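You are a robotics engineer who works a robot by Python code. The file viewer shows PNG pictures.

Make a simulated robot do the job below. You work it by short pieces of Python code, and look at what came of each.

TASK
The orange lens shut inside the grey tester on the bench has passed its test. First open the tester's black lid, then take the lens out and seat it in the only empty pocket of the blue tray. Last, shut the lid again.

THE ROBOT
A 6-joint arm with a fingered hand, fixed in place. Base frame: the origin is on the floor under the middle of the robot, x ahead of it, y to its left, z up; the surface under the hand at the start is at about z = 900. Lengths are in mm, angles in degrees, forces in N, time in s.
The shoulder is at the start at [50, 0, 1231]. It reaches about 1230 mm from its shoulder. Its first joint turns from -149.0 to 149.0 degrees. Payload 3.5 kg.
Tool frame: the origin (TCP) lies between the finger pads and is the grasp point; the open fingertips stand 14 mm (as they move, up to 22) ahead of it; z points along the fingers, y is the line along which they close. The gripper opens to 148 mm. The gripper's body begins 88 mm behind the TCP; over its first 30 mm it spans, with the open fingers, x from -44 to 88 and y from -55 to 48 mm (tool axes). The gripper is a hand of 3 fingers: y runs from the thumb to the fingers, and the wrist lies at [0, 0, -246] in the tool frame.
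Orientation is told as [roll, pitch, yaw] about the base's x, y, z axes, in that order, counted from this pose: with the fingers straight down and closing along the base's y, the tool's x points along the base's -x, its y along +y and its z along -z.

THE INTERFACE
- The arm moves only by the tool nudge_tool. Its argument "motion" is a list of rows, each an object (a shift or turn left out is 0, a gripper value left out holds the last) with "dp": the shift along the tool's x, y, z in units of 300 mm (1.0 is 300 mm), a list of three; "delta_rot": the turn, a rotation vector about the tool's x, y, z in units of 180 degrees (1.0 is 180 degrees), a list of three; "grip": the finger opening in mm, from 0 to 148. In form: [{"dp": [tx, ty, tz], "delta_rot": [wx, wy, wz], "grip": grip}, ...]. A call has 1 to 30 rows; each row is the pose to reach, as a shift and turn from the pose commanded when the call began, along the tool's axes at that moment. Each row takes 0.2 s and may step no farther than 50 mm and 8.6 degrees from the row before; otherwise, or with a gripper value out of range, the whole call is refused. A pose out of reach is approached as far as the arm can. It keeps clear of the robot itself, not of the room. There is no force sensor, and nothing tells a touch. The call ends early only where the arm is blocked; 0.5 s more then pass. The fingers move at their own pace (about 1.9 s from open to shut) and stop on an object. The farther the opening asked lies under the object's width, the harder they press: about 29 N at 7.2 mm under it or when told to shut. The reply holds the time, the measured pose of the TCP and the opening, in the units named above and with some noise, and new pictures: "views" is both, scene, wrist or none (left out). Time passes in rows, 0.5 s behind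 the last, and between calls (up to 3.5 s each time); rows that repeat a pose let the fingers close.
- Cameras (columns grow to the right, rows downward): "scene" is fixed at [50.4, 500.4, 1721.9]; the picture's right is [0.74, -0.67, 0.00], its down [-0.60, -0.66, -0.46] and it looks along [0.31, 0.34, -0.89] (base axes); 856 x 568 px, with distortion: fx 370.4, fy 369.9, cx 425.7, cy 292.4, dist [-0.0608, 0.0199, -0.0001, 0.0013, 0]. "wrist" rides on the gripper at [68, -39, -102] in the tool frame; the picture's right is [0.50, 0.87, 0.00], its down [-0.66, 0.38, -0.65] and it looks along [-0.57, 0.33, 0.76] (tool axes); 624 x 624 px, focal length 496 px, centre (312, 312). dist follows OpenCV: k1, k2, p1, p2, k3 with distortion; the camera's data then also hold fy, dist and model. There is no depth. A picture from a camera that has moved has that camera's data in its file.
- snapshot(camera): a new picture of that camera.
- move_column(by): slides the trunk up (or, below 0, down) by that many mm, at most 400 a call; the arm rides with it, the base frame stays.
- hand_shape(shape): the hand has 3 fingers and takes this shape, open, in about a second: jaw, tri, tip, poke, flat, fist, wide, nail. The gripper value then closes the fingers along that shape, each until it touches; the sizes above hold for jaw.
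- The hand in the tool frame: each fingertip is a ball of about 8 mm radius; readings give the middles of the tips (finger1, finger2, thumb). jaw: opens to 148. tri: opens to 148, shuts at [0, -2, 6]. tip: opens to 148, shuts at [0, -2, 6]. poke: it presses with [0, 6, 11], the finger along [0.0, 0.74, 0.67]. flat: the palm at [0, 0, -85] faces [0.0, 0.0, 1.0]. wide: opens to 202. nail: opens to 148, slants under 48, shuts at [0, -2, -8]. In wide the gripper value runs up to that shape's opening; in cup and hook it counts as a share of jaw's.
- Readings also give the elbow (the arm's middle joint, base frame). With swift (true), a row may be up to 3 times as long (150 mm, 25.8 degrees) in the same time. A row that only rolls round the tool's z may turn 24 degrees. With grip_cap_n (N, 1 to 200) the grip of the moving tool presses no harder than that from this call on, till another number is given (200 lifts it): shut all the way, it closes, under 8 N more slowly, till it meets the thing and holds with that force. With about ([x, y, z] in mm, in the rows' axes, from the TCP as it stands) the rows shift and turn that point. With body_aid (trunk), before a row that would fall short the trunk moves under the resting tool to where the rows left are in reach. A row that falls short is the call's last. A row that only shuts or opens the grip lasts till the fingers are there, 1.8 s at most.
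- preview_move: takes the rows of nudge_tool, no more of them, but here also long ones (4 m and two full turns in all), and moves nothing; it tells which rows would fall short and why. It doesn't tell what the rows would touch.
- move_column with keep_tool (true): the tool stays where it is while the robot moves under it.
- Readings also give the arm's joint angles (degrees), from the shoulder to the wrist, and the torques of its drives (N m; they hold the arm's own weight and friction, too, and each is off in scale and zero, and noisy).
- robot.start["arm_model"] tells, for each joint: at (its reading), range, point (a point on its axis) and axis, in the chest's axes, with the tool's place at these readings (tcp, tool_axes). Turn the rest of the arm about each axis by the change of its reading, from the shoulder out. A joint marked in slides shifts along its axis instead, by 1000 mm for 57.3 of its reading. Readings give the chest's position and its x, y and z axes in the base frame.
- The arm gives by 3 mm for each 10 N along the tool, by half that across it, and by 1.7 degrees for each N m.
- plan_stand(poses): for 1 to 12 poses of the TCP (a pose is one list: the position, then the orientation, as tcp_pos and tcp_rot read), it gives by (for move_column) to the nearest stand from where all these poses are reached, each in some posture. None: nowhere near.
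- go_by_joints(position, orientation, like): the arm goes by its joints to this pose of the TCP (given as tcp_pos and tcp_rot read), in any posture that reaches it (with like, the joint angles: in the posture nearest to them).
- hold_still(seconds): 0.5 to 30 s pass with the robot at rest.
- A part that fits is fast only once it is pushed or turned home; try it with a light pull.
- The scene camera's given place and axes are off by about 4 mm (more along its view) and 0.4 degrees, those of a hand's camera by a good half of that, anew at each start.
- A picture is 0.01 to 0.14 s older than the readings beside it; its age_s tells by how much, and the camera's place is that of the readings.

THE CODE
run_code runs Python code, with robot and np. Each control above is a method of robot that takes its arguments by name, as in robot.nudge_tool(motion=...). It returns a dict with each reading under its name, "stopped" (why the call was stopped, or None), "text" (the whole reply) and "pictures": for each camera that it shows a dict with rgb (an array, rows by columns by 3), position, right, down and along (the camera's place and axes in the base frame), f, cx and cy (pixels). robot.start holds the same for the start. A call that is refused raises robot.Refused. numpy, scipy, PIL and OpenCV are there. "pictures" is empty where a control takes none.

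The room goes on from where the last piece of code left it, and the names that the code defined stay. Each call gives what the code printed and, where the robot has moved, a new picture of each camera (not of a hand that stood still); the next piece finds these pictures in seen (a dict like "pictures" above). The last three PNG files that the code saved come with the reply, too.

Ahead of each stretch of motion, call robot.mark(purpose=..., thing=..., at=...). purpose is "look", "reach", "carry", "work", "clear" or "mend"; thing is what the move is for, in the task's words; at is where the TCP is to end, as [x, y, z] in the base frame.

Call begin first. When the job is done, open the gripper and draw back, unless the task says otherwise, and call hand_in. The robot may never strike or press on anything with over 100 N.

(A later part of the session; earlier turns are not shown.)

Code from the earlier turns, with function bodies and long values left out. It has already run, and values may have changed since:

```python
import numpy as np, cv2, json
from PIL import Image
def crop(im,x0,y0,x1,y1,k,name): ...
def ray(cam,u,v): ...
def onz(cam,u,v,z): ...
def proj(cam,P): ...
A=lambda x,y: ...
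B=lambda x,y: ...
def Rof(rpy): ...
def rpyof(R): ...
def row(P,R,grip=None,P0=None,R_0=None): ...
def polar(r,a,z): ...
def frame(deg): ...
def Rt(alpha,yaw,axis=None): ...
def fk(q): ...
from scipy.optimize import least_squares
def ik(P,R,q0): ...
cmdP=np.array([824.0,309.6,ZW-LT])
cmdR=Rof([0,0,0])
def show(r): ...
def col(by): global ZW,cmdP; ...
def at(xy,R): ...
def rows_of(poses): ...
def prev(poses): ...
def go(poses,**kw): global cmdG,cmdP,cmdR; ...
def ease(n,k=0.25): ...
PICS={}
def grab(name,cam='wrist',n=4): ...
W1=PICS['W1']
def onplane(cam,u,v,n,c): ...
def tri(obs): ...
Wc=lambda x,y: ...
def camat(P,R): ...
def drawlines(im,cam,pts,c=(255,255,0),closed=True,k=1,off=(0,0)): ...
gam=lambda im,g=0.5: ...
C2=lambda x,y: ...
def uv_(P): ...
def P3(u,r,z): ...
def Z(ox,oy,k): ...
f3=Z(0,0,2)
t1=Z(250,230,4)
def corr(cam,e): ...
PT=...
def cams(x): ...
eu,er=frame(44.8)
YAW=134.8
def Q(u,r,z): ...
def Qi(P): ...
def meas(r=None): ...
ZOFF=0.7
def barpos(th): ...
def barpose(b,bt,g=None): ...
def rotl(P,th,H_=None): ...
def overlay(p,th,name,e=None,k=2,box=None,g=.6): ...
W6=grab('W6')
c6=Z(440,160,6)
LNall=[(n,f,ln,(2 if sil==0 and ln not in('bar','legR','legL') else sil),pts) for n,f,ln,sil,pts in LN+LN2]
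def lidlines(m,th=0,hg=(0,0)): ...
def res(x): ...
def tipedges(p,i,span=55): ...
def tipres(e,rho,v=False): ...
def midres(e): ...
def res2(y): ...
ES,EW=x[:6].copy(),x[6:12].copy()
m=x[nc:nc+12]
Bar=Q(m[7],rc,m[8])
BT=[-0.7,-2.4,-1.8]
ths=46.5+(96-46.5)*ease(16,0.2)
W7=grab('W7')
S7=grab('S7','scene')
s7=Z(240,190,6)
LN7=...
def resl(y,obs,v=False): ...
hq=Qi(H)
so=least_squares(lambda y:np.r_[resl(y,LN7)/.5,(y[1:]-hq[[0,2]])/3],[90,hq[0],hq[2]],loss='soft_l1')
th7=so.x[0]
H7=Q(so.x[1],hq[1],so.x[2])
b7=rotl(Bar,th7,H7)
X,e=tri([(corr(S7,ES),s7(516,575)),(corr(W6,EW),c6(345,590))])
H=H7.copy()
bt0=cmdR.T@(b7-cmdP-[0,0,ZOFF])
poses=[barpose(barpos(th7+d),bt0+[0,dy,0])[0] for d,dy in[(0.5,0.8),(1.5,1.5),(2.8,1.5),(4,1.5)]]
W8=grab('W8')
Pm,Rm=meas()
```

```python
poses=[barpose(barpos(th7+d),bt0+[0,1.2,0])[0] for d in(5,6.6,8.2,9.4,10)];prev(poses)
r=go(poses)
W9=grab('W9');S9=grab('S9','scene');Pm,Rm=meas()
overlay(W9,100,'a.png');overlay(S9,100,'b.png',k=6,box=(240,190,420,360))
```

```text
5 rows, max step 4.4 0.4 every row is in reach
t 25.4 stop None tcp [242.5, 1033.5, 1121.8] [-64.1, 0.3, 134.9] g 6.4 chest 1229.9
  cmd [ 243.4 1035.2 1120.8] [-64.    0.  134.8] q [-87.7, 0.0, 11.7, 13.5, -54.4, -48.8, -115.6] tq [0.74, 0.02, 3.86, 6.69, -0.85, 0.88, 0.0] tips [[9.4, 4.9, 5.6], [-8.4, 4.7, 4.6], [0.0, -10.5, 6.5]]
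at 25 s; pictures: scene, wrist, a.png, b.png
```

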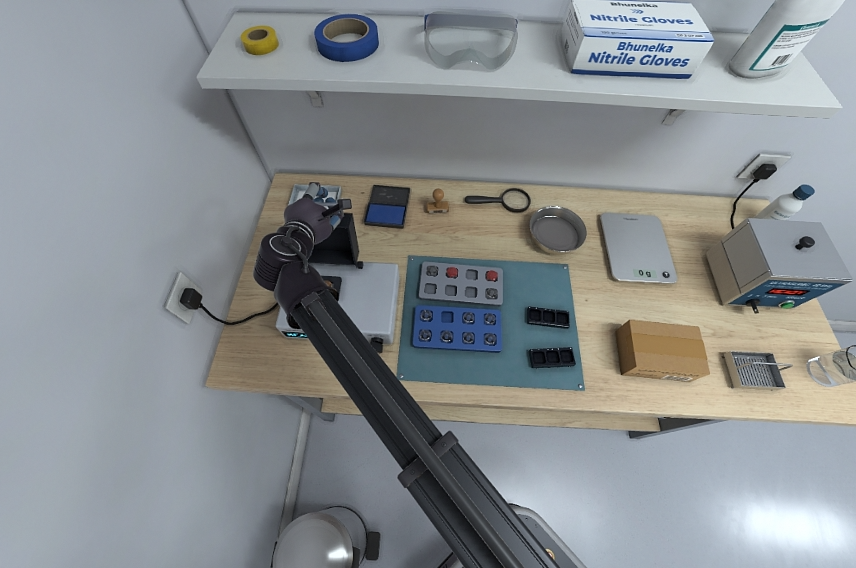

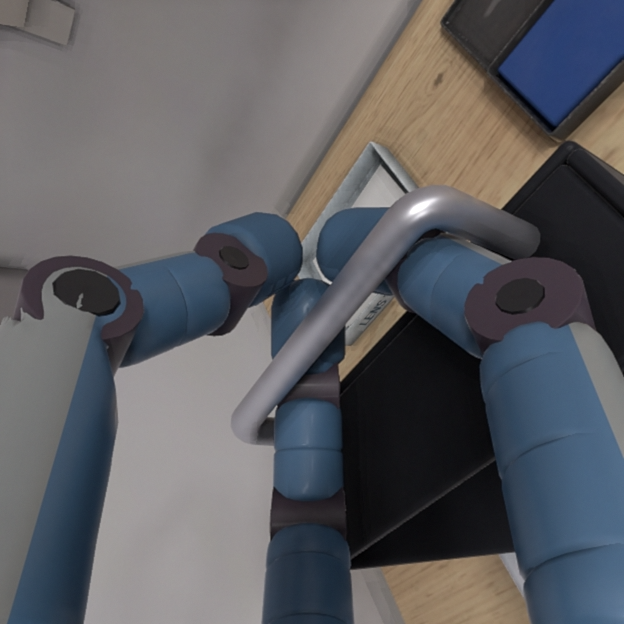

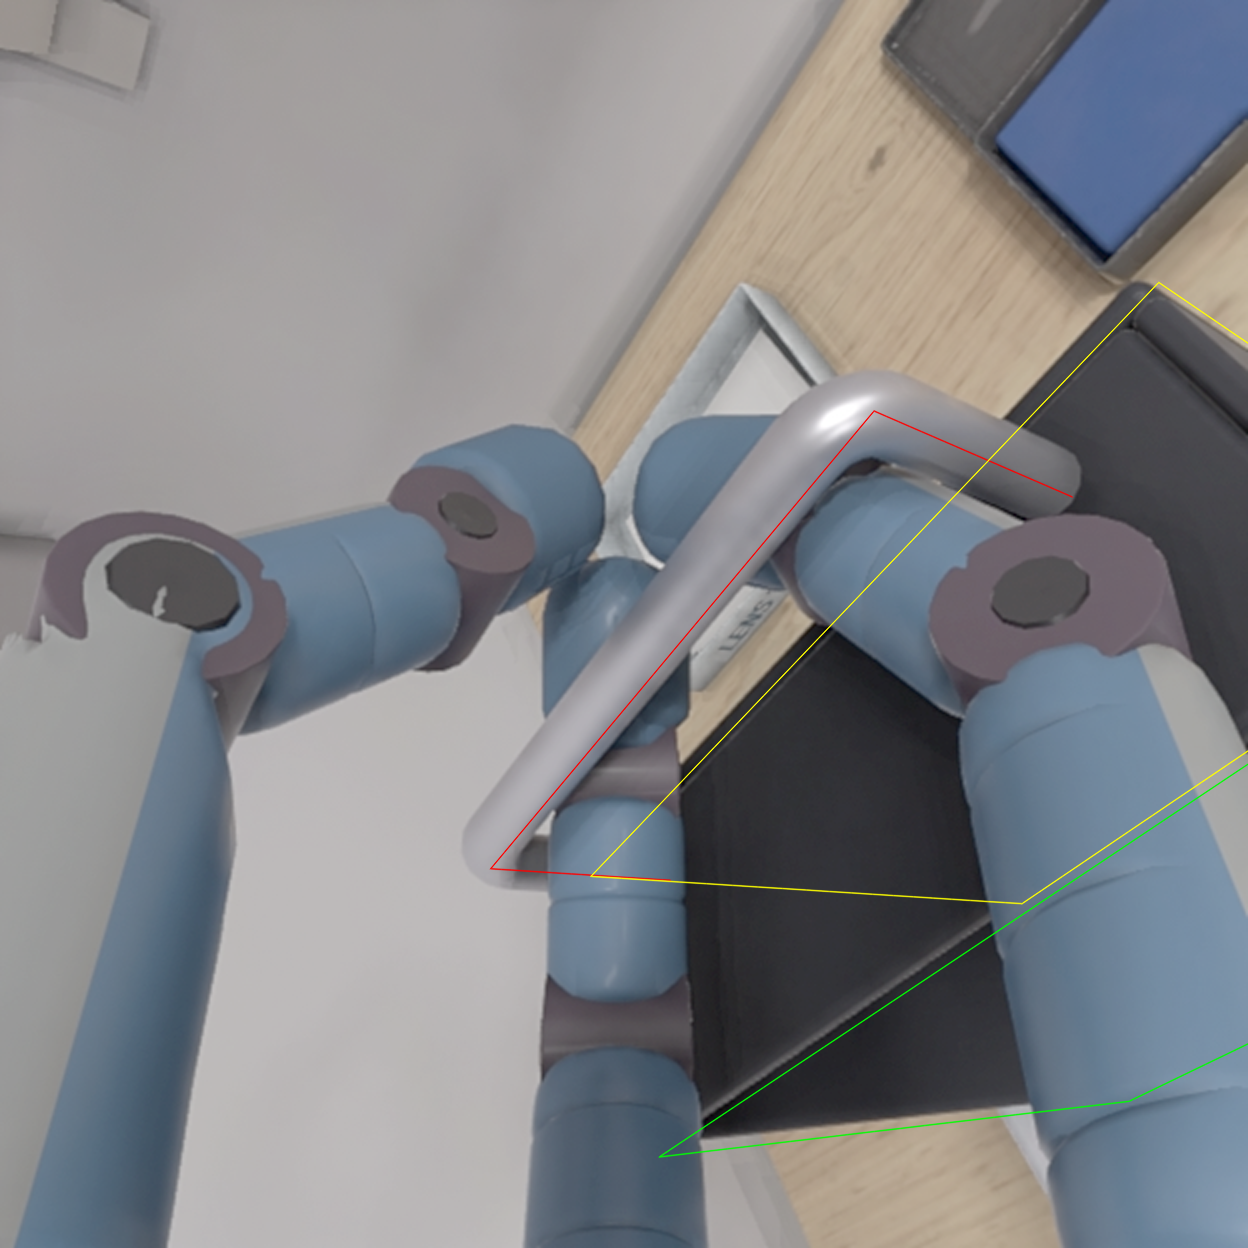

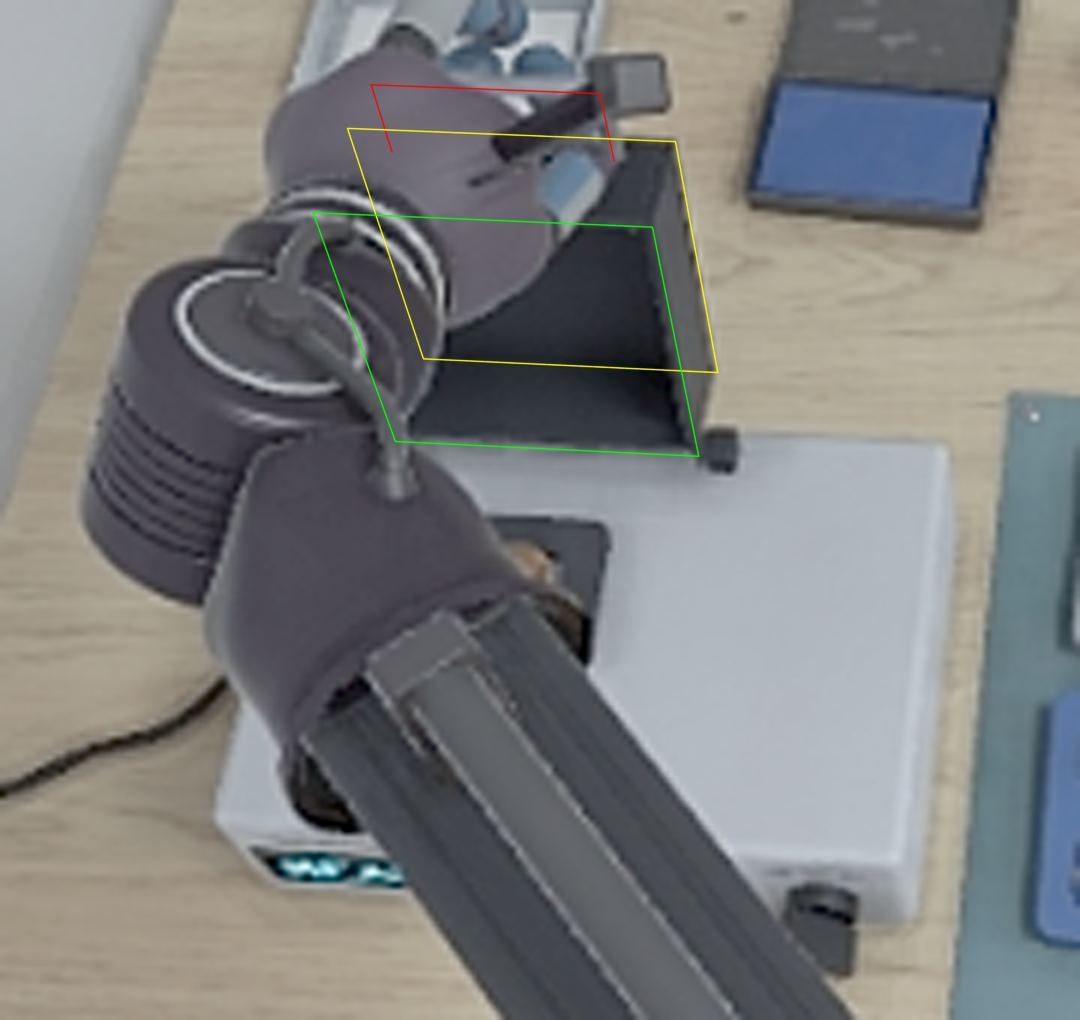

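```python
LN9=[('W9',f3,'bar',1,[(775,418),(660,570),(470,825),(800,525),(690,665),(560,800)]),('W9',f3,'legR',1,[(920,380),(1050,440),(900,462),(1020,508)]),
 ('W9',f3,'ft',2,[(1120,292),(1008,412),(810,628),(690,752)]),('W9',f3,'lb',2,[(715,1135),(990,1105)])]
hq=Qi(H)
so=least_squares(lambda y:np.r_[resl(y,LN9)/.5,(y[1:]-hq[[0,2]])/3],[100,hq[0],hq[2]],loss='soft_l1');print(so.x,resl(so.x,LN9))
th9=so.x[0];b9=rotl(Bar,th9,Q(so.x[1],hq[1],so.x[2]));b9=(b9+barpos(th9))/2
bt0=cmdR.T@(b9-cmdP-[0,0,ZOFF]);print('bar',Qi(b9),bt0)
path=[([-0.7,0.8,-17.5],8),([-0.5,-1.5,-13],12),([0,-3.2,-7],20),([0,-4.7,0],28),([0,-5.5,9],30),([0,-5.5,21],32),([0,-6,36],35),([0,-7,50],38),([0,-8,58],40)]
poses=[barpose(b9,bt,g)[0] for bt,g in path];prev(poses)
robot.mark(purpose='clear',thing="the tester's black lid",at=[float(v) for v in poses[-1][0]])
r=go(poses)
W10=grab('W10');S10=grab('S10','scene')
overlay(W10,th9,'a.png');overlay(S10,th9,'b.png',k=6,box=(240,190,420,360))
```

```text
[ 99.6 827.1 980.5] [ 0.2  0.  -0.7  0.   0.9 -0.4 -0.4 -0.3 -0.1 -0.3  0.3  0.2 -0.2  0.1
 -0.2  0.2]
bar [ 879.2 -571.7 1128.1] [ -0.7   1.5 -18.2]
9 rows, max step 14.9 1.2 every row is in reach
t 28.5 stop None tcp [189.5, 984.0, 1141.4] [-69.2, -0.1, 134.7] g 38.6 chest 1228.7
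  cmd [ 190.4  983.6 1140.7] [-69.1   0.  134.8] q [-91.6, 0.0, 10.1, 11.9, -62.4, -50.4, -108.3] tq [-0.4, 0.01, 0.22, 0.33, -1.06, 0.16, 0.01] tips [[24.0, 14.5, 6.2], [-24.0, 13.7, 6.1], [0.2, -28.2, 6.1]]
at 28 s; pictures: scene, wrist, a.png, b.png
```

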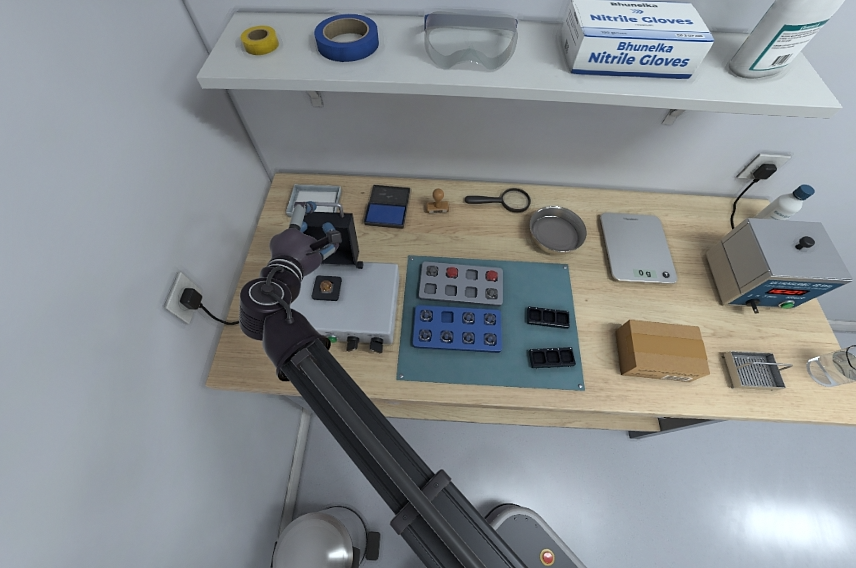

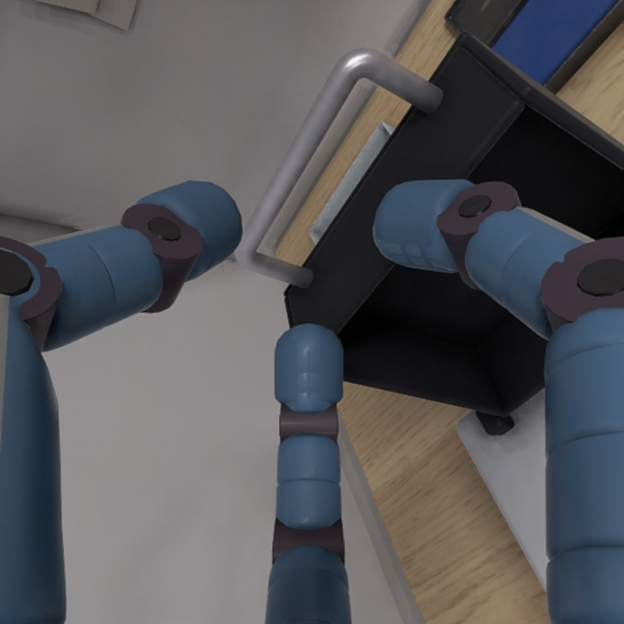

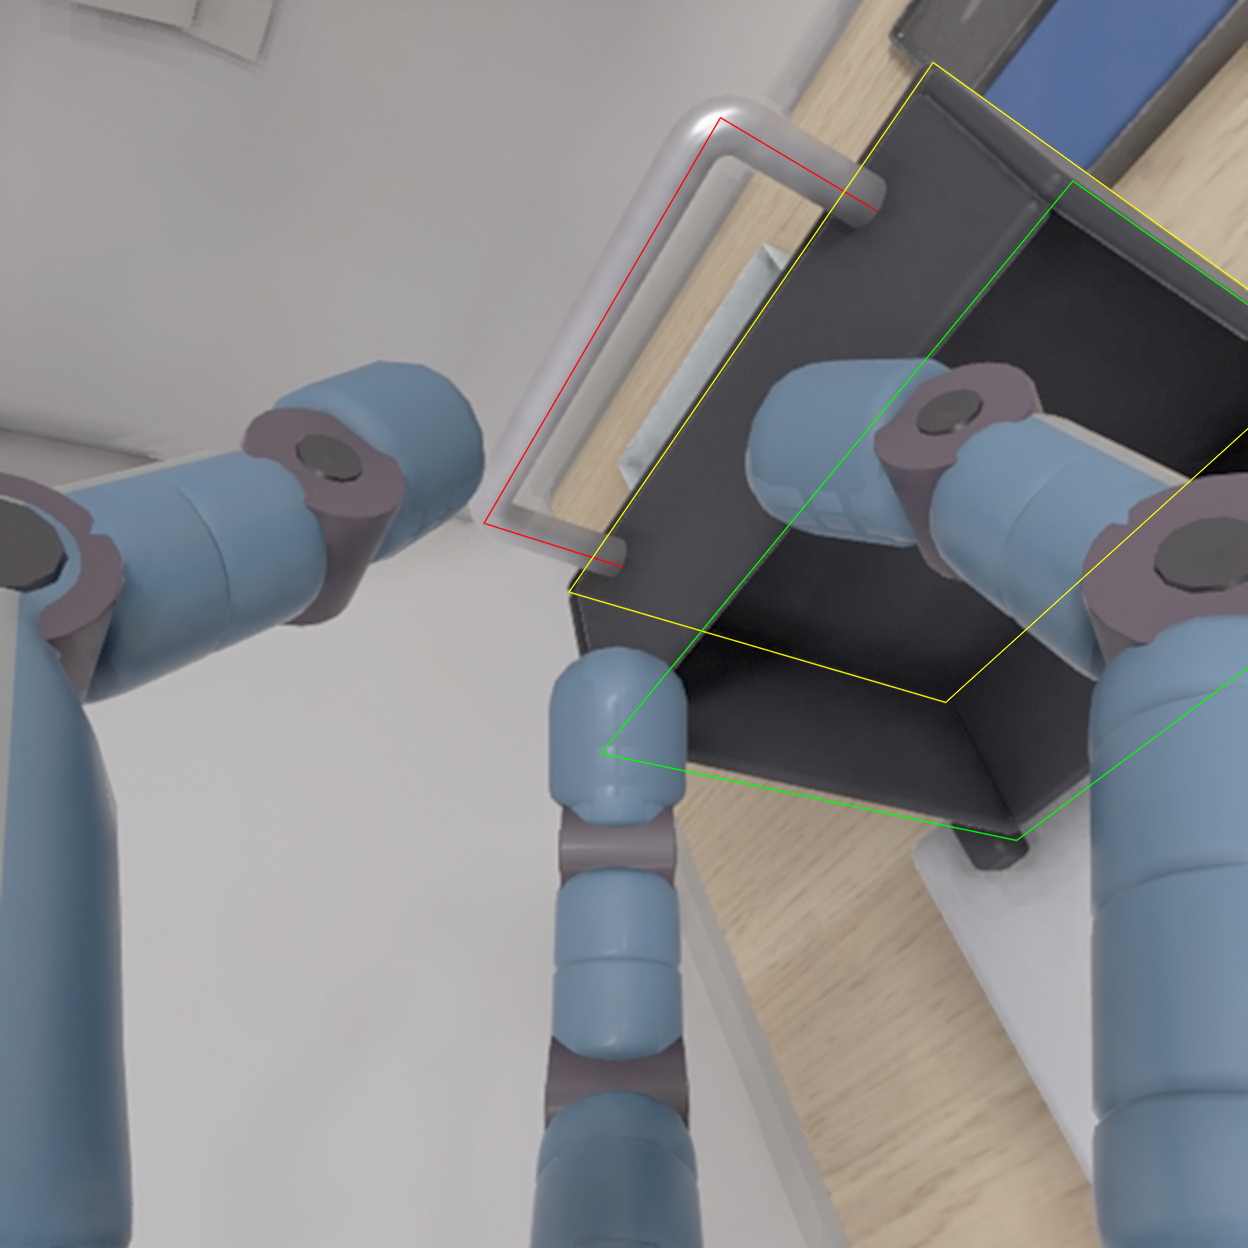

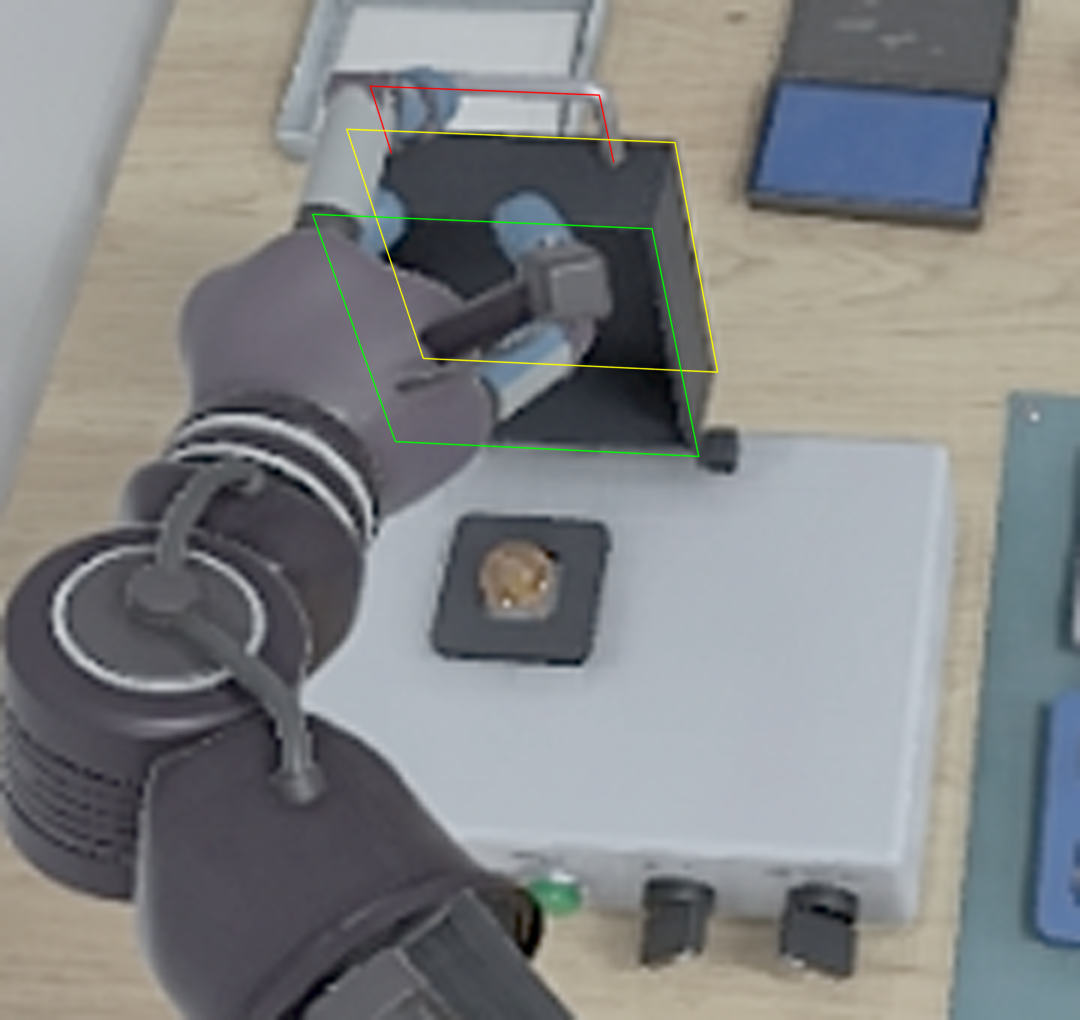

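```python
S10=grab('S10','scene',12)
crop(gam(S10['rgb'],.8),305,268,350,308,24,'c.png')
sc=Z(305,268,24)
def sdf_rr(p,hx,hy,r):
    q=np.abs(p)-[hx-r,hy-r];return np.linalg.norm(np.maximum(q,0))+min(q.max(),0)-r
cW6=corr(W6,EW);cS=corr(S10,ES);cW1=corr(W1,EW)
lensobs=[(cW6,c6,[(170,555),(200,490),(260,440),(330,422),(400,428),(460,462),(505,515)],.4),(cS,sc,[(358,430),(505,287),(400,325),(610,330),(500,560)],1.)]
def rl(y):return np.array([(np.linalg.norm(Qi(onz(c,*f(*q),y[2]))[:2]-y[:2])-y[3])/sg for c,f,pts,sg in lensobs for q in pts])
so=least_squares(rl,[761,-570,992,12]);print('lens',so.x,rl(so.x))
nest=[(cW6,c6,[(540,160),(900,505),(930,675),(815,780)],.4),(cS,sc,[(400,185),(780,208),(255,290),(870,400),(820,670),(600,765)],1.)]
def rn(y):return np.array([sdf_rr(Qi(onz(c,*f(*q),y[2]))[:2]-y[:2],y[3],y[3],4)/sg for c,f,pts,sg in nest for q in pts])
so=least_squares(rn,[761,-570,982,27]);print('nest',so.x,rn(so.x))
for z in(980,982,984):print(z,[Qi(onz(cW6,*c6(*q),z)) for q in[(455,390),(610,555),(380,378)]])
# tray
for z in(910,912,914):
    print(z,[Qi(onz(cW1,*t1(*q),z))[:2] for q in[(537,300),(798,500),(603,687),(445,840)]],[Qi(onz(cS,*B(*q),z))[:2] for q in[(442,438),(441,558),(311,551),(182,544),(315,431)]])
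crop(gam(W1['rgb'],.7),325,265,495,470,6,'a.png')
crop(gam(W1['rgb'],.7),225,55,395,215,6,'b.png')
```

```text
lens [ 752.2 -565.  1009.6   13.5] [-1.9  0.2  0.8  0.2  0.1 -0.3 -0.2 -0.   1.2  1.7 -0.3  0.4]
nest [ 765.6 -573.   974.4   30.6] [-0.2  0.  -0.4  0.5  0.2 -0.3  0.1  0.3  0.2 -0.3]
980 [array([ 771.4, -556.4,  980. ]), array([ 754.2, -556.5,  980. ]), array([ 776.4, -559.6,  980. ])]
982 [array([ 770.4, -555.9,  982. ]), array([ 753.5, -556. ,  982. ]), array([ 775.4, -559.1,  982. ])]
984 [array([ 769.5, -555.4,  984. ]), array([ 752.7, -555.5,  984. ]), array([ 774.4, -558.6,  984. ])]
910 [array([ 737.1, -245.3]), array([ 686.6, -245.1]), array([ 686.3, -296. ]), array([ 685.7, -345.1])] [array([ 737.5, -243.4]), array([ 687. , -243.5]), array([ 687. , -293.7]), array([ 686.9, -343.6]), array([ 737.6, -293.7])]
912 [array([ 737.2, -244.2]), array([ 687.2, -244.1]), array([ 686.8, -294.6]), array([ 686.3, -343.3])] [array([ 736.6, -243.6]), array([ 686.2, -243.7]), array([ 686.2, -293.8]), array([ 686.2, -343.6]), array([ 736.7, -293.8])]
914 [array([ 737.4, -243.1]), array([ 687.7, -243. ]), array([ 687.4, -293.1]), array([ 686.9, -341.5])] [array([ 735.7, -243.8]), array([ 685.5, -244. ]), array([ 685.5, -293.9]), array([ 685.4, -343.5]), array([ 735.8, -293.9])]
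at 28 s; pictures: c.png, a.png, b.png
```

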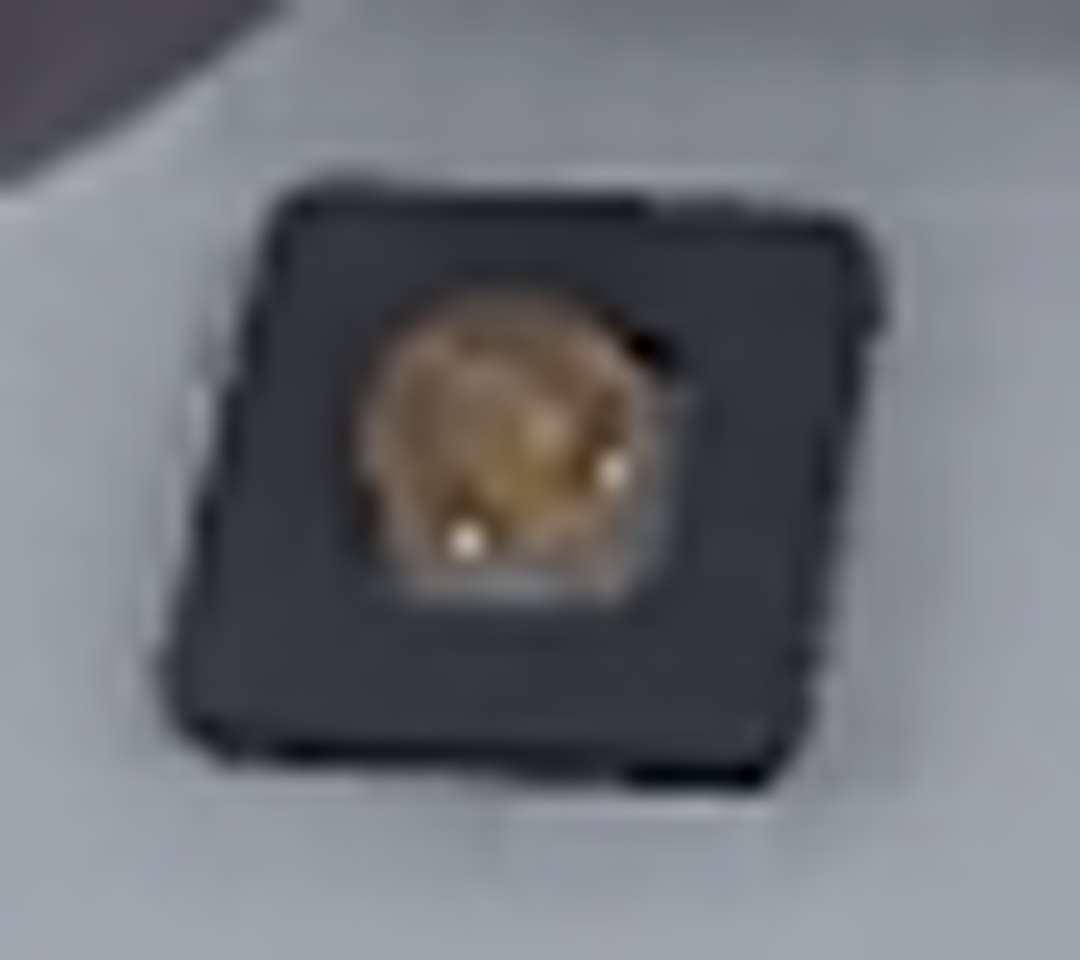

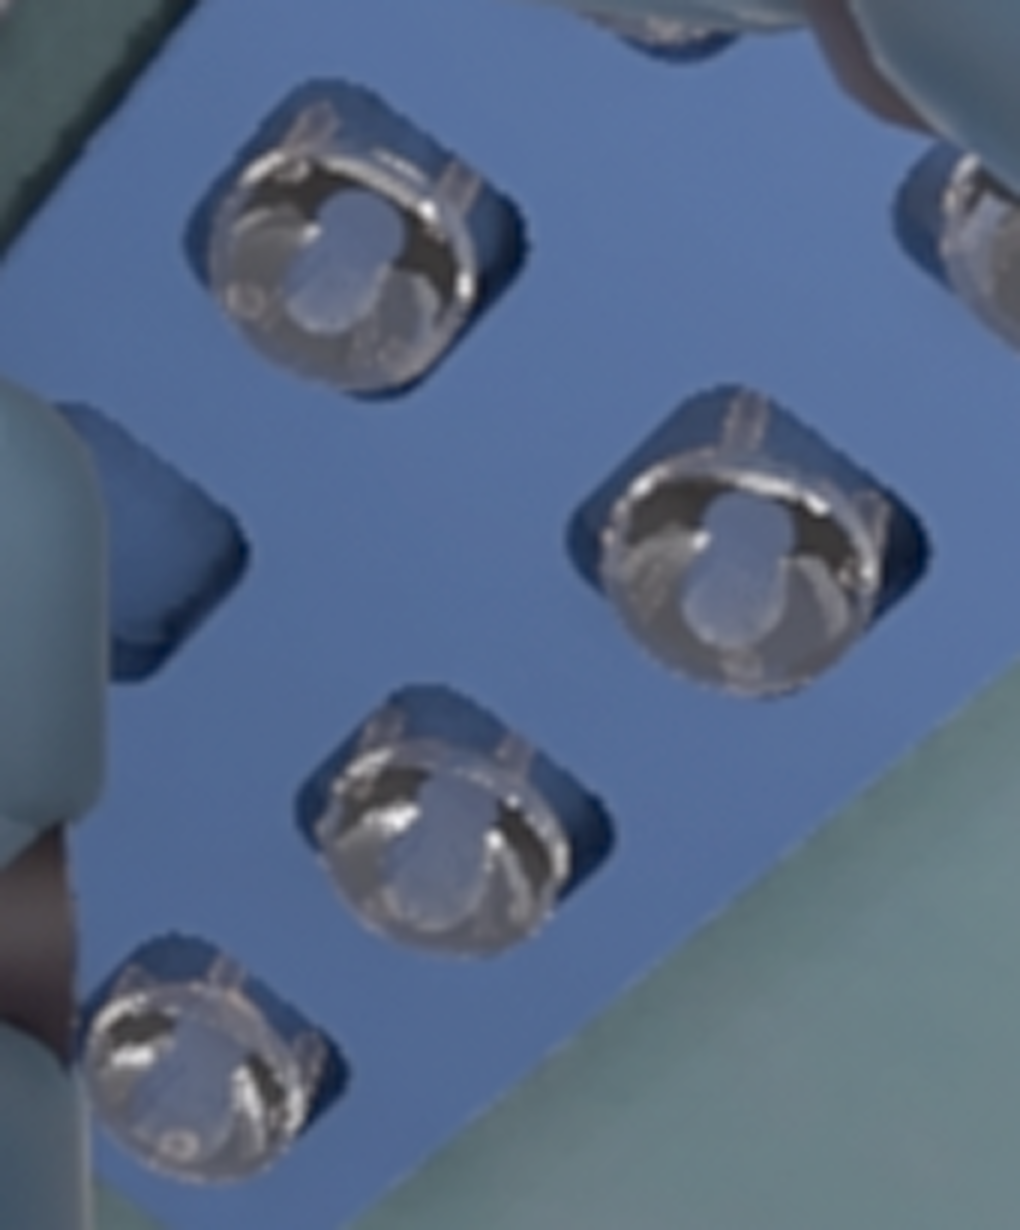

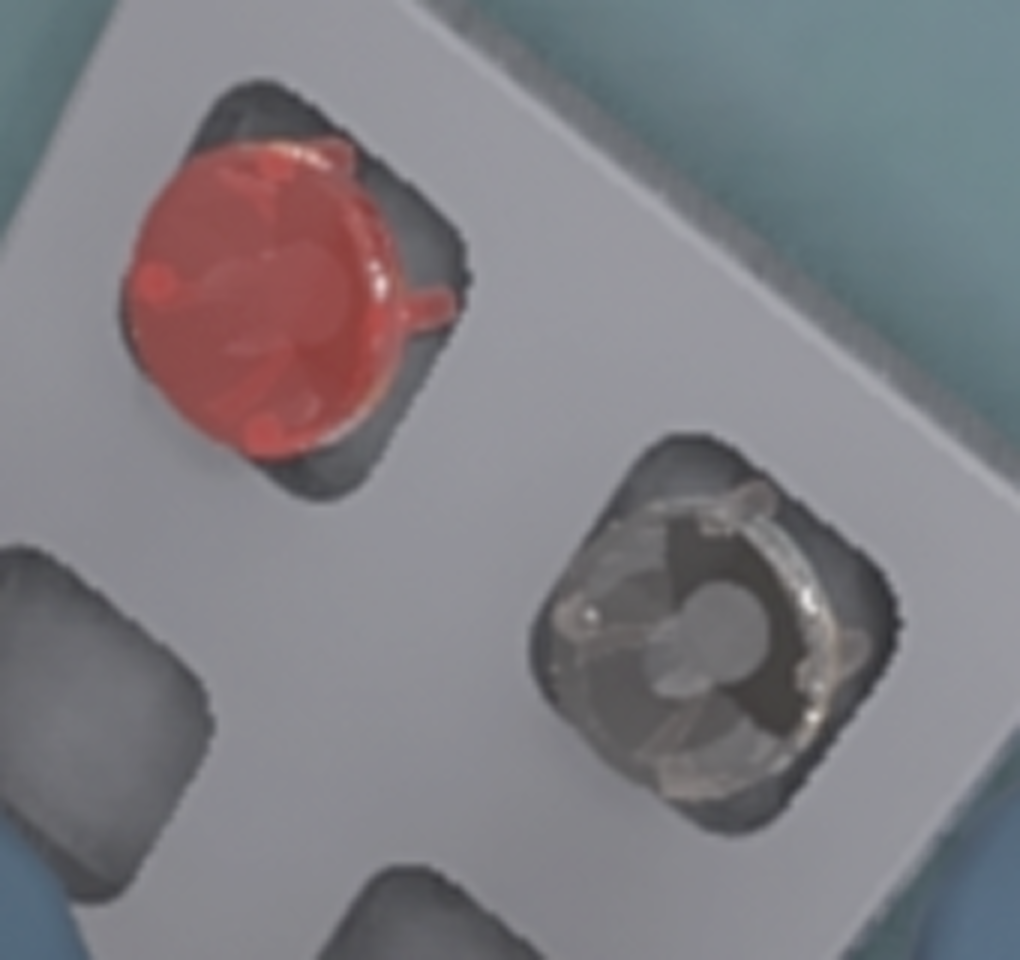

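```python
ta=Z(325,265,6);tb=Z(225,55,6)
def fitc(c,f,pts,z):
    P=np.array([Qi(onz(c,*f(*q),z))[:2] for q in pts]);so=least_squares(lambda y:np.linalg.norm(P-y[:2],axis=1)-y[2],[*P.mean(0),12]);return so.x,np.abs(so.fun).max()
def fitsq(c,f,pts,z):
    P=np.array([Qi(onz(c,*f(*q),z))[:2] for q in pts]);so=least_squares(lambda y:[sdf_rr(p-y[:2],y[2],y[2],y[3]) for p in P],[*P.mean(0),14,4]);return so.x,np.abs(so.fun).max()
print('pocket',fitsq(cW1,ta,[(325,80),(440,150),(527,240),(470,325),(380,400),(185,240),(240,150)],912))
print('pocket',fitsq(cW1,ta,[(735,385),(850,460),(930,548),(890,612),(568,540),(645,450)],912))
print('pocket grey',fitsq(cW1,tb,[(690,433),(810,520),(900,625),(835,740),(735,835),(640,780),(532,650),(600,525)],912))
for z in(915,918,921):
    print(z,fitc(cW1,ta,[(210,260),(235,335),(300,380),(380,392),(445,345),(465,280),(420,205),(320,163),(250,180)],z),
     fitc(cW1,ta,[(603,560),(630,635),(700,685),(770,695),(845,655),(872,580),(820,500),(720,465),(640,490)],z),
     fitc(cW1,tb,[(130,290),(145,215),(200,152),(270,460),(190,425),(385,300),(350,405),(340,190)],z))
for z in(986,989,992,995):print(z,fitc(cW6,c6,lensobs[0][2],z),fitc(cS,sc,lensobs[1][2],z))
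for z in(978,980,982,984):print(z,fitsq(cS,sc,[(400,185),(780,208),(255,290),(180,610),(870,400),(820,670),(600,765),(300,745)],z))
```

```text
pocket (array([ 737.4, -244.8,   14.7,    6.5]), np.float64(0.18275141820630836))
pocket (array([ 686.6, -243.5,   13.6,    0.4]), np.float64(1.071265783163625))
pocket grey (array([ 806. , -188.7,   14.5,    5.9]), np.float64(0.2896876336985956))
915 (array([ 736.6, -247.6,   13.1]), np.float64(0.38492158725747494)) (array([ 685.8, -247. ,   13.3]), np.float64(0.33850751019645564)) (array([ 857.9, -188.3,   13.1]), np.float64(0.5743802092498704))
918 (array([ 736.9, -245.9,   13. ]), np.float64(0.38058685152008565)) (array([ 686.7, -245.4,   13.2]), np.float64(0.33469545982752535)) (array([ 856.8, -187.3,   12.9]), np.float64(0.5679119140440392))
921 (array([ 737.2, -244.3,   12.8]), np.float64(0.37625211570794903)) (array([ 687.5, -243.7,   13. ]), np.float64(0.33088340951471196)) (array([ 855.8, -186.3,   12.8]), np.float64(0.5614436189391814))
986 (array([ 763.4, -572.1,   14.2]), np.float64(0.2871504860938998)) (array([ 764.9, -573.5,   14.3]), np.float64(0.9483954331108535))
989 (array([ 762.1, -571.1,   14. ]), np.float64(0.28290357658038445)) (array([ 763.3, -572.5,   14.2]), np.float64(0.9445119527325456))
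992 (array([ 760.8, -570.1,   13.8]), np.float64(0.27865666704386527)) (array([ 761.8, -571.5,   14.2]), np.float64(0.9406284724427643))
995 (array([ 759.4, -569.1,   13.6]), np.float64(0.2744097575254152)) (array([ 760.2, -570.5,   14.1]), np.float64(0.936744992118733))
978 (array([ 764. , -571.8,   30.5,   14. ]), np.float64(0.49963704387822183))
980 (array([ 763. , -571.2,   30.4,   14. ]), np.float64(0.49828799117028844))
982 (array([ 762. , -570.5,   30.4,   14. ]), np.float64(0.4969389461053826))
984 (array([ 760.9, -569.8,   30.3,   13.9]), np.float64(0.49558989682751964))
at 28 s; pictures: none, as the robot has not moved
```

```python
Lens=Q(761.8,-571.2,990.5)
robot.mark(purpose='reach',thing='the orange lens',at=[float(Lens[0]),float(Lens[1]),997.])
col(54)
a0=np.degrees(np.arccos(-cmdR[2,2]));p0=cmdP[:2].copy();n=14
e=ease(n,0.25);e2=1-(1-e)**1.8
poses=[]
for t,t2 in zip(e,e2):
    R=Rt(a0*(1-t),YAW);poses.append((at(p0+(Lens[:2]-p0)*t2,R),R,40))
prev(poses);r=go(poses)
W11=grab('W11');S11=grab('S11','scene')
crop(gam(W11['rgb'],.7),190,20,450,300,4,'a.png')
```

```text
t 29.7 stop None tcp [189.8, 984.8, 1195.4] [-69.2, -0.1, 134.6] g 38.6 chest 1284.6
  cmd [ 190.4  983.6 1194.7] [-69.1   0.  134.8] q [-91.6, 0.0, 10.1, 11.9, -62.5, -50.4, -108.2] tq [-0.05, 0.02, 0.1, 0.23, -1.17, 0.25, 0.03] tips [[24.0, 14.5, 6.2], [-24.0, 13.7, 6.1], [0.2, -28.2, 6.1]]
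14 rows, max step 24.5 6.6 every row is in reach
t 32.9 stop None tcp [148.3, 940.9, 1036.7] [-0.1, 0.3, 134.7] g 38.5 chest 1284.2
  cmd [ 147.8  940.7 1036.8] [  0.    0.  134.8] q [-84.1, 0.0, 13.7, 15.4, -0.3, -90.0, -140.5] tq [0.36, 0.01, 0.07, 0.49, 0.05, -0.07, -0.02] tips [[24.0, 14.5, 6.2], [-24.0, 13.7, 6.1], [0.2, -28.2, 6.1]]
at 33 s; pictures: scene, wrist, a.png
```

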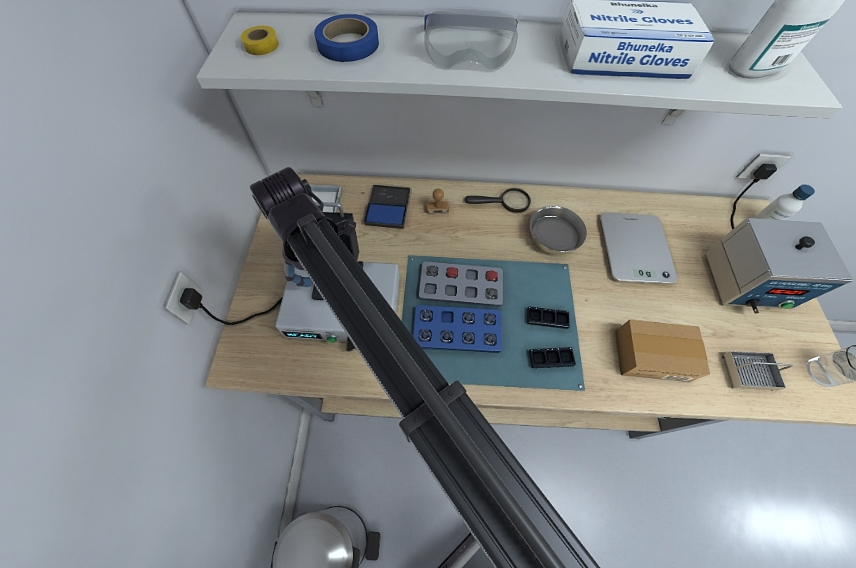

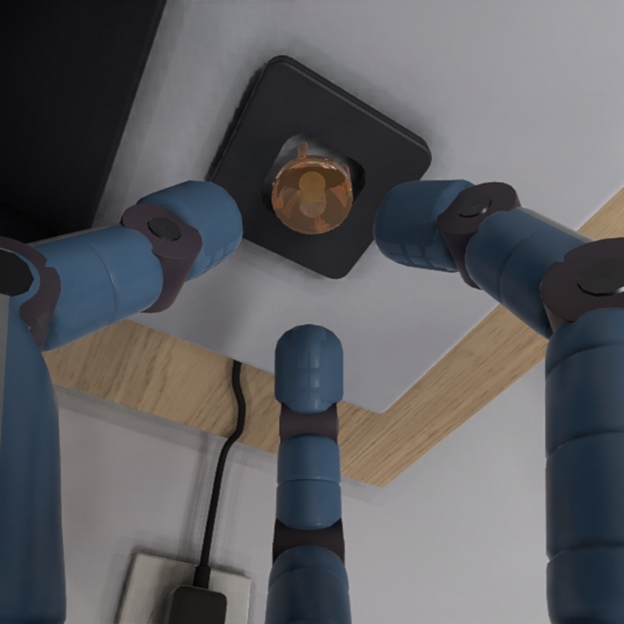

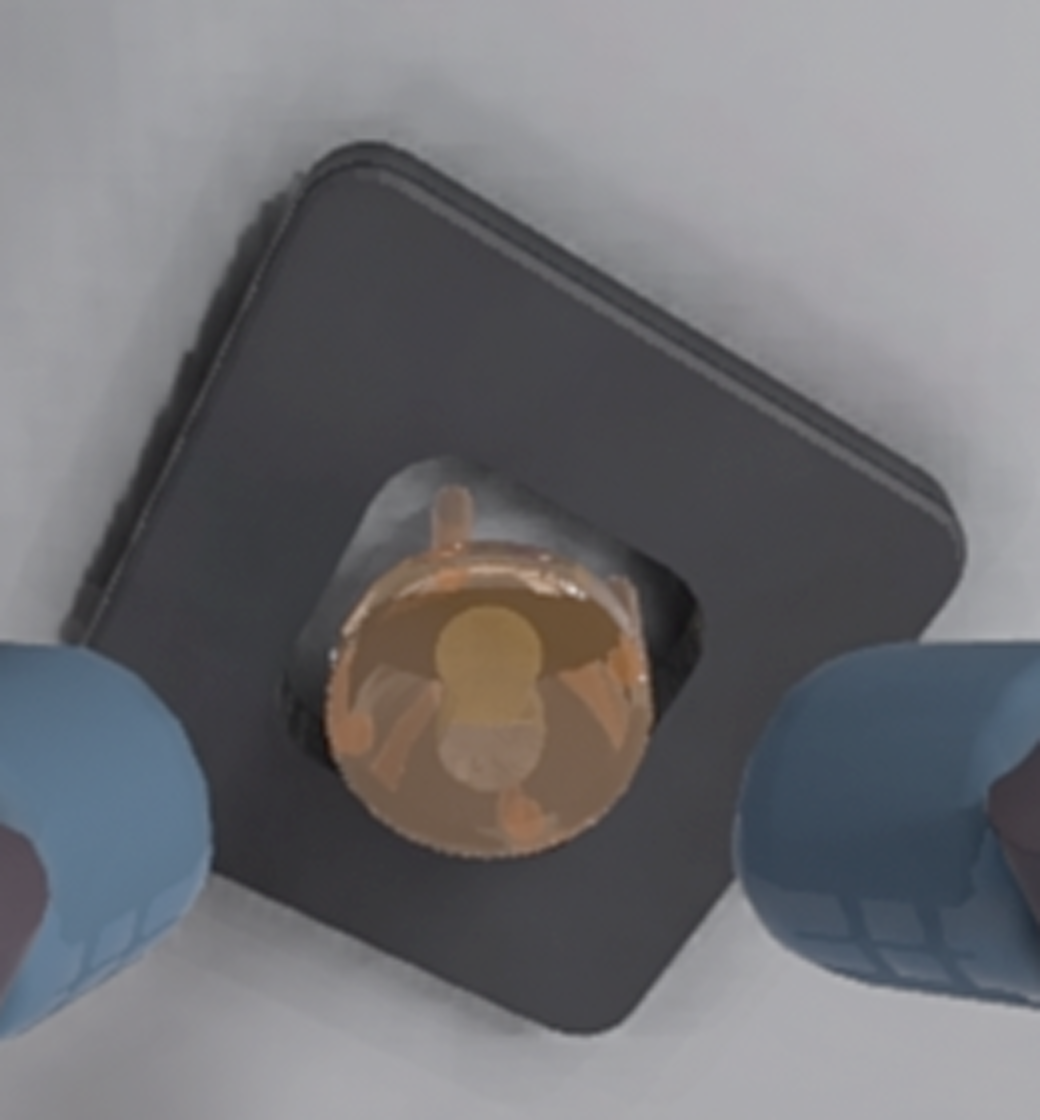

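```python
np.set_printoptions(precision=2)
pp=np.array([robot.snapshot(camera='wrist')['pictures']['wrist']['position'] for i in range(6)]);print(pp.std(0),pp.mean(0),W11['position'])
k11=Z(190,20,4)
PT['tabFL'].append(('W11',(381,487)))
PT['hingeL']=[('W10',f3(990,843)),('W11',(0,0))];PT.pop('hingeL')
PT['tissue']=[('W6',f3(527,62)),('W7',f3(743,267)),('W8',f3(752,280)),('W9',f3(743,284))]
PT['knot']=[('W7',f3(870,147)),('W9',f3(877,157)),('S0',s7(737,17))]
LN10=[('W10',f3,'bar',1,[(672,132),(490,448),(712,165),(520,492)]),('W10',f3,'legR',1,[(760,106),(870,170),(745,160),(850,224)]),('W10',f3,'legL',1,[(520,506),(605,535),(500,542),(590,572)]),
 ('W10',f3,'ft',2,[(915,80),(790,255),(630,487)]),('W10',f3,'lb',2,[(700,764),(950,820)])]
LNall2=LNall+LN7+LN9+LN10
TH={'6':0,'7':1,'9':2,'10':3}
circ=[('W11',k11,[(328,720),(345,783),(400,835),(490,858),(570,838),(630,785),(652,720)],.3),('W11',k11,[(400,590),(490,566),(580,592)],.6),('W6',c6,lensobs[0][2][:5],.4),('S0',sc,lensobs[1][2],1.2)]
ntop=[('W11',k11,[(90,640),(285,220),(220,877),(530,1020),(655,990),(730,885),(930,622),(400,178),(900,488)],.4),('W6',c6,[(545,150),(900,490),(945,675),(815,785)],.5),('S0',sc,[(400,185),(780,208),(255,290),(180,610)],1.2)]
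prim=[('W11',k11,[(450,455),(560,500),(670,565),(705,625),(665,705),(330,770),(282,690),(320,590),(375,500)],.3),('W6',c6,[(470,408),(590,530),(400,375)],.5)]
names=['W1','W2','W3','W4','W6','W7','W8','W9','W10','W11'];nc=12+6*len(names);npt=3*len(PT)
def res3(x):
    C=cams(x);C['S6']=C['S0'];m=x[nc:nc+12];y=x[nc+12+npt:];ths=y[:4];hg=y[4:6];rho=y[6];ln=y[7:11];ns=y[11:17]
    Ls={'0':lidlines(m)}
    for k,i in TH.items():
        L=lidlines(m,ths[i],hg);L['lb']=(L['flv'][0],L['rb'][1]);Ls[k]=L
    out=[x[:3]/3,x[3:6]/.3,x[6:9]/2,x[9:12]/.2,x[12:nc]/np.tile([.4,.4,.4,.08,.08,.08],len(names))]
    for j,(k,obs) in enumerate(PT.items()):
        X=x[nc+12+3*j:nc+15+3*j]
        for n,uv in obs:out.append((proj(C[n],X)[0]-uv)/(0.5 if n[0]=='S' else 1.2))
    for n,f,l_,sil,pts in LNall2:
        L=Ls.get(n[1:],Ls['0']);p,d=L[l_]
        for q in pts:
            o,v=ray(C[n],*f(*q));w=np.cross(d,v);w/=np.linalg.norm(w)
            if sil==2 and (p-L['c'][0])@w<0:w=-w
            dist=(o-p)@w
            out.append([(dist if sil==0 else abs(dist)-m[11] if sil==1 else dist-1.5)/(0.9 if n[0]=='S' else .5 if n!='W1' else .8)])
    out.append([(np.linalg.norm(Qi(onz(C[n],*f(*q),ln[2]))[:2]-ln[:2])-ln[3])/sg for n,f,pts,sg in circ for q in pts])
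    out.append([sdf_rr(Qi(onz(C[n],*f(*q),ns[2]))[:2]-ns[:2],ns[3],ns[3],5)/sg for n,f,pts,sg in ntop for q in pts])
    out.append([sdf_rr(Qi(onz(C[n],*f(*q),ns[2]))[:2]-ns[:2],ns[4],ns[4],ns[5])/sg for n,f,pts,sg in prim for q in pts])
    out+=[tipres(x[6:12],rho)/3.0,midres(x[6:12]),[(rho-8.3)/.5]]
    return np.concatenate(out)
x0=np.r_[ES,EW,np.zeros(nc-12),m,np.concatenate([tri([(PICS[n],uv) for n,uv in o])[0] for o in PT.values()]),46.5,89.7,99.6,99.6,825.3,980.7,8.4,761.8,-571,990.5,13.2,762,-571,982,29,14.6,6]
sol=least_squares(res3,x0,loss='soft_l1',max_nfev=25);x=sol.x
sd=np.sqrt(np.diag(np.linalg.inv(sol.jac.T@sol.jac)))
y=x[nc+12+npt:];sy=sd[nc+12+npt:]
print('scene',x[:6],'wrist',x[6:12],sd[6:12]);print(x[nc:nc+12]);print('th',y[:4],'hinge',y[4:6],'lens',y[7:11],sy[7:11],'nest',y[11:],sy[11:])
for j,k in enumerate(PT):X=x[nc+12+3*j:nc+15+3*j];print(k,X,Qi(X))
print('hand',Qi(cmdP),Qi(meas()[0]),x[nc-6:nc]);print(np.round(sol.fun[-(len(tipres(EW,8))+4+55):-(len(tipres(EW,8))+4)],1))
```

```text
[0. 0. 0.] [ 222.9  921.1 1139.4] [ 222.9  921.1 1139.4]
scene [ 0.19  1.35  2.1  -0.08  0.14 -0.26] wrist [ 0.64 -0.87  3.87  0.11  0.17  0.07] [0.33 0.74 1.2  0.12 0.13 0.11]
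[  44.77  702.37  821.88 -630.82 -511.27  975.65 1020.34  671.96 1008.55
 -611.39 -530.98    3.98]
th [ 46.37  88.98 100.17  99.97] hinge [826.05 981.05] lens [ 762.05 -570.46  992.68   12.9 ] [0.59 0.86 1.14 0.21] nest [ 761.93 -570.84  982.81   29.65   14.94    7.53] [0.58 0.84 1.08 0.28 0.21 0.88]
stud [153.37 692.68 900.42] [ 590.96 -391.32  900.42]
gp [415.49 735.61 912.05] [ 807.21 -237.08  912.05]
gp2 [381.29 771.79 912.86] [ 808.44 -286.85  912.86]
gp1 [347.   808.81 912.68] [ 810.19 -337.29  912.68]
gp3 [452.29 769.21 912.36] [ 857.   -235.    912.36]
tabFL [-193.37  967.81  896.29] [ 538.79 -830.87  896.29]
hinge [241.72 938.02 981.44] [ 826.53 -503.15  981.44]
tissue [ 372.49 1224.33  920.02] [1121.06 -614.16  920.02]
knot [ 420.93 1185.49  892.55] [1128.06 -552.47  892.55]
hand [ 761.8 -571.2 1036.8] [ 762.27 -571.02 1036.7 ] [-0.01  0.07 -0.01 -0.01  0.01  0.  ]
[ 0.3 -0.7  0.8  1.6 -0.1  0.3 -0.4  0.5  0.  -0.3 -0.3  0.1  0.2 -0.3
 -0.4 -0.4 -0.7  0.3  0.2 -0.3  0.6  0.6  1.2  1.7  0.1  1.6 -0.   0.8
  0.2 -0.4  0.9 -0.2 -0.4 -0.6 -1.1  0.6  0.6 -0.1 -0.2  0.4  0.  -0.2
  0.1  0.3  0.6  0.3  0.8 -0.7  0.7 -1.1  0.7 -0.5 -1.1 -0.7 -0.6]
at 33 s; pictures: none, as the robot has not moved
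```

```python
np.set_printoptions(precision=1)
ES,EW=x[:6].copy(),x[6:12].copy();m=x[nc:nc+12].copy();rc=(m[9]+m[10])/2
Bar=Q(m[7],rc,m[8]);H=Q(y[4],rc,y[5]);Lens=Q(*y[7:10]);ZN=y[13];RL=y[10]
HND=[Q(m[1],m[9],m[8]),Q(m[7],m[9],m[8]),Q(m[7],m[10],m[8]),Q(m[1],m[10],m[8])]
LT_=[Q(m[1],m[3],m[6]),Q(m[2],m[3],m[6]),Q(m[2],m[4],m[6]),Q(m[1],m[4],m[6])];LB_=[p-[0,0,m[6]-m[5]] for p in LT_]
r=col(-39.5)
W12=grab('W12')
def circ3(c,r_,n=40):return [c+r_*(np.cos(a)*eu+np.sin(a)*er) for a in np.linspace(0,2*np.pi,n,endpoint=False)]
def ov2(p,items,name,box,k):
    cam=corr(p,ES if 'dist' in p else EW)
    im=cv2.resize(gam(p['rgb'][box[1]:box[3],box[0]:box[2]],.7),None,fx=k,fy=k,interpolation=cv2.INTER_CUBIC)
    for pts,c in items:drawlines(im,cam,pts,c,True,k,box[:2])
    Image.fromarray(im).save(name)
ov2(W12,[(circ3(Lens,RL),(0,255,0))],'a.png',(170,140,450,420),4)
print('lens in tool',meas()[1].T@(Lens-meas()[0]),W12['position'][2]-101.8)
```

```text
t 34.0 stop None tcp [147.1, 941.5, 997.5] [-0.1, 0.3, 134.7] g 39.2 chest 1245.2
  cmd [147.8 940.7 997.3] [  0.    0.  134.8] q [-84.1, 0.0, 13.7, 15.4, -0.2, -90.1, -140.5] tq [0.26, 0.01, 0.02, 0.07, -0.14, 0.05, 0.0] tips [[24.0, 14.5, 6.2], [-24.0, 13.7, 6.1], [0.2, -28.2, 6.1]]
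lens in tool [ 1.8 -0.2  4.8] 999.6000000000001
at 34 s; pictures: scene, wrist, a.png
```

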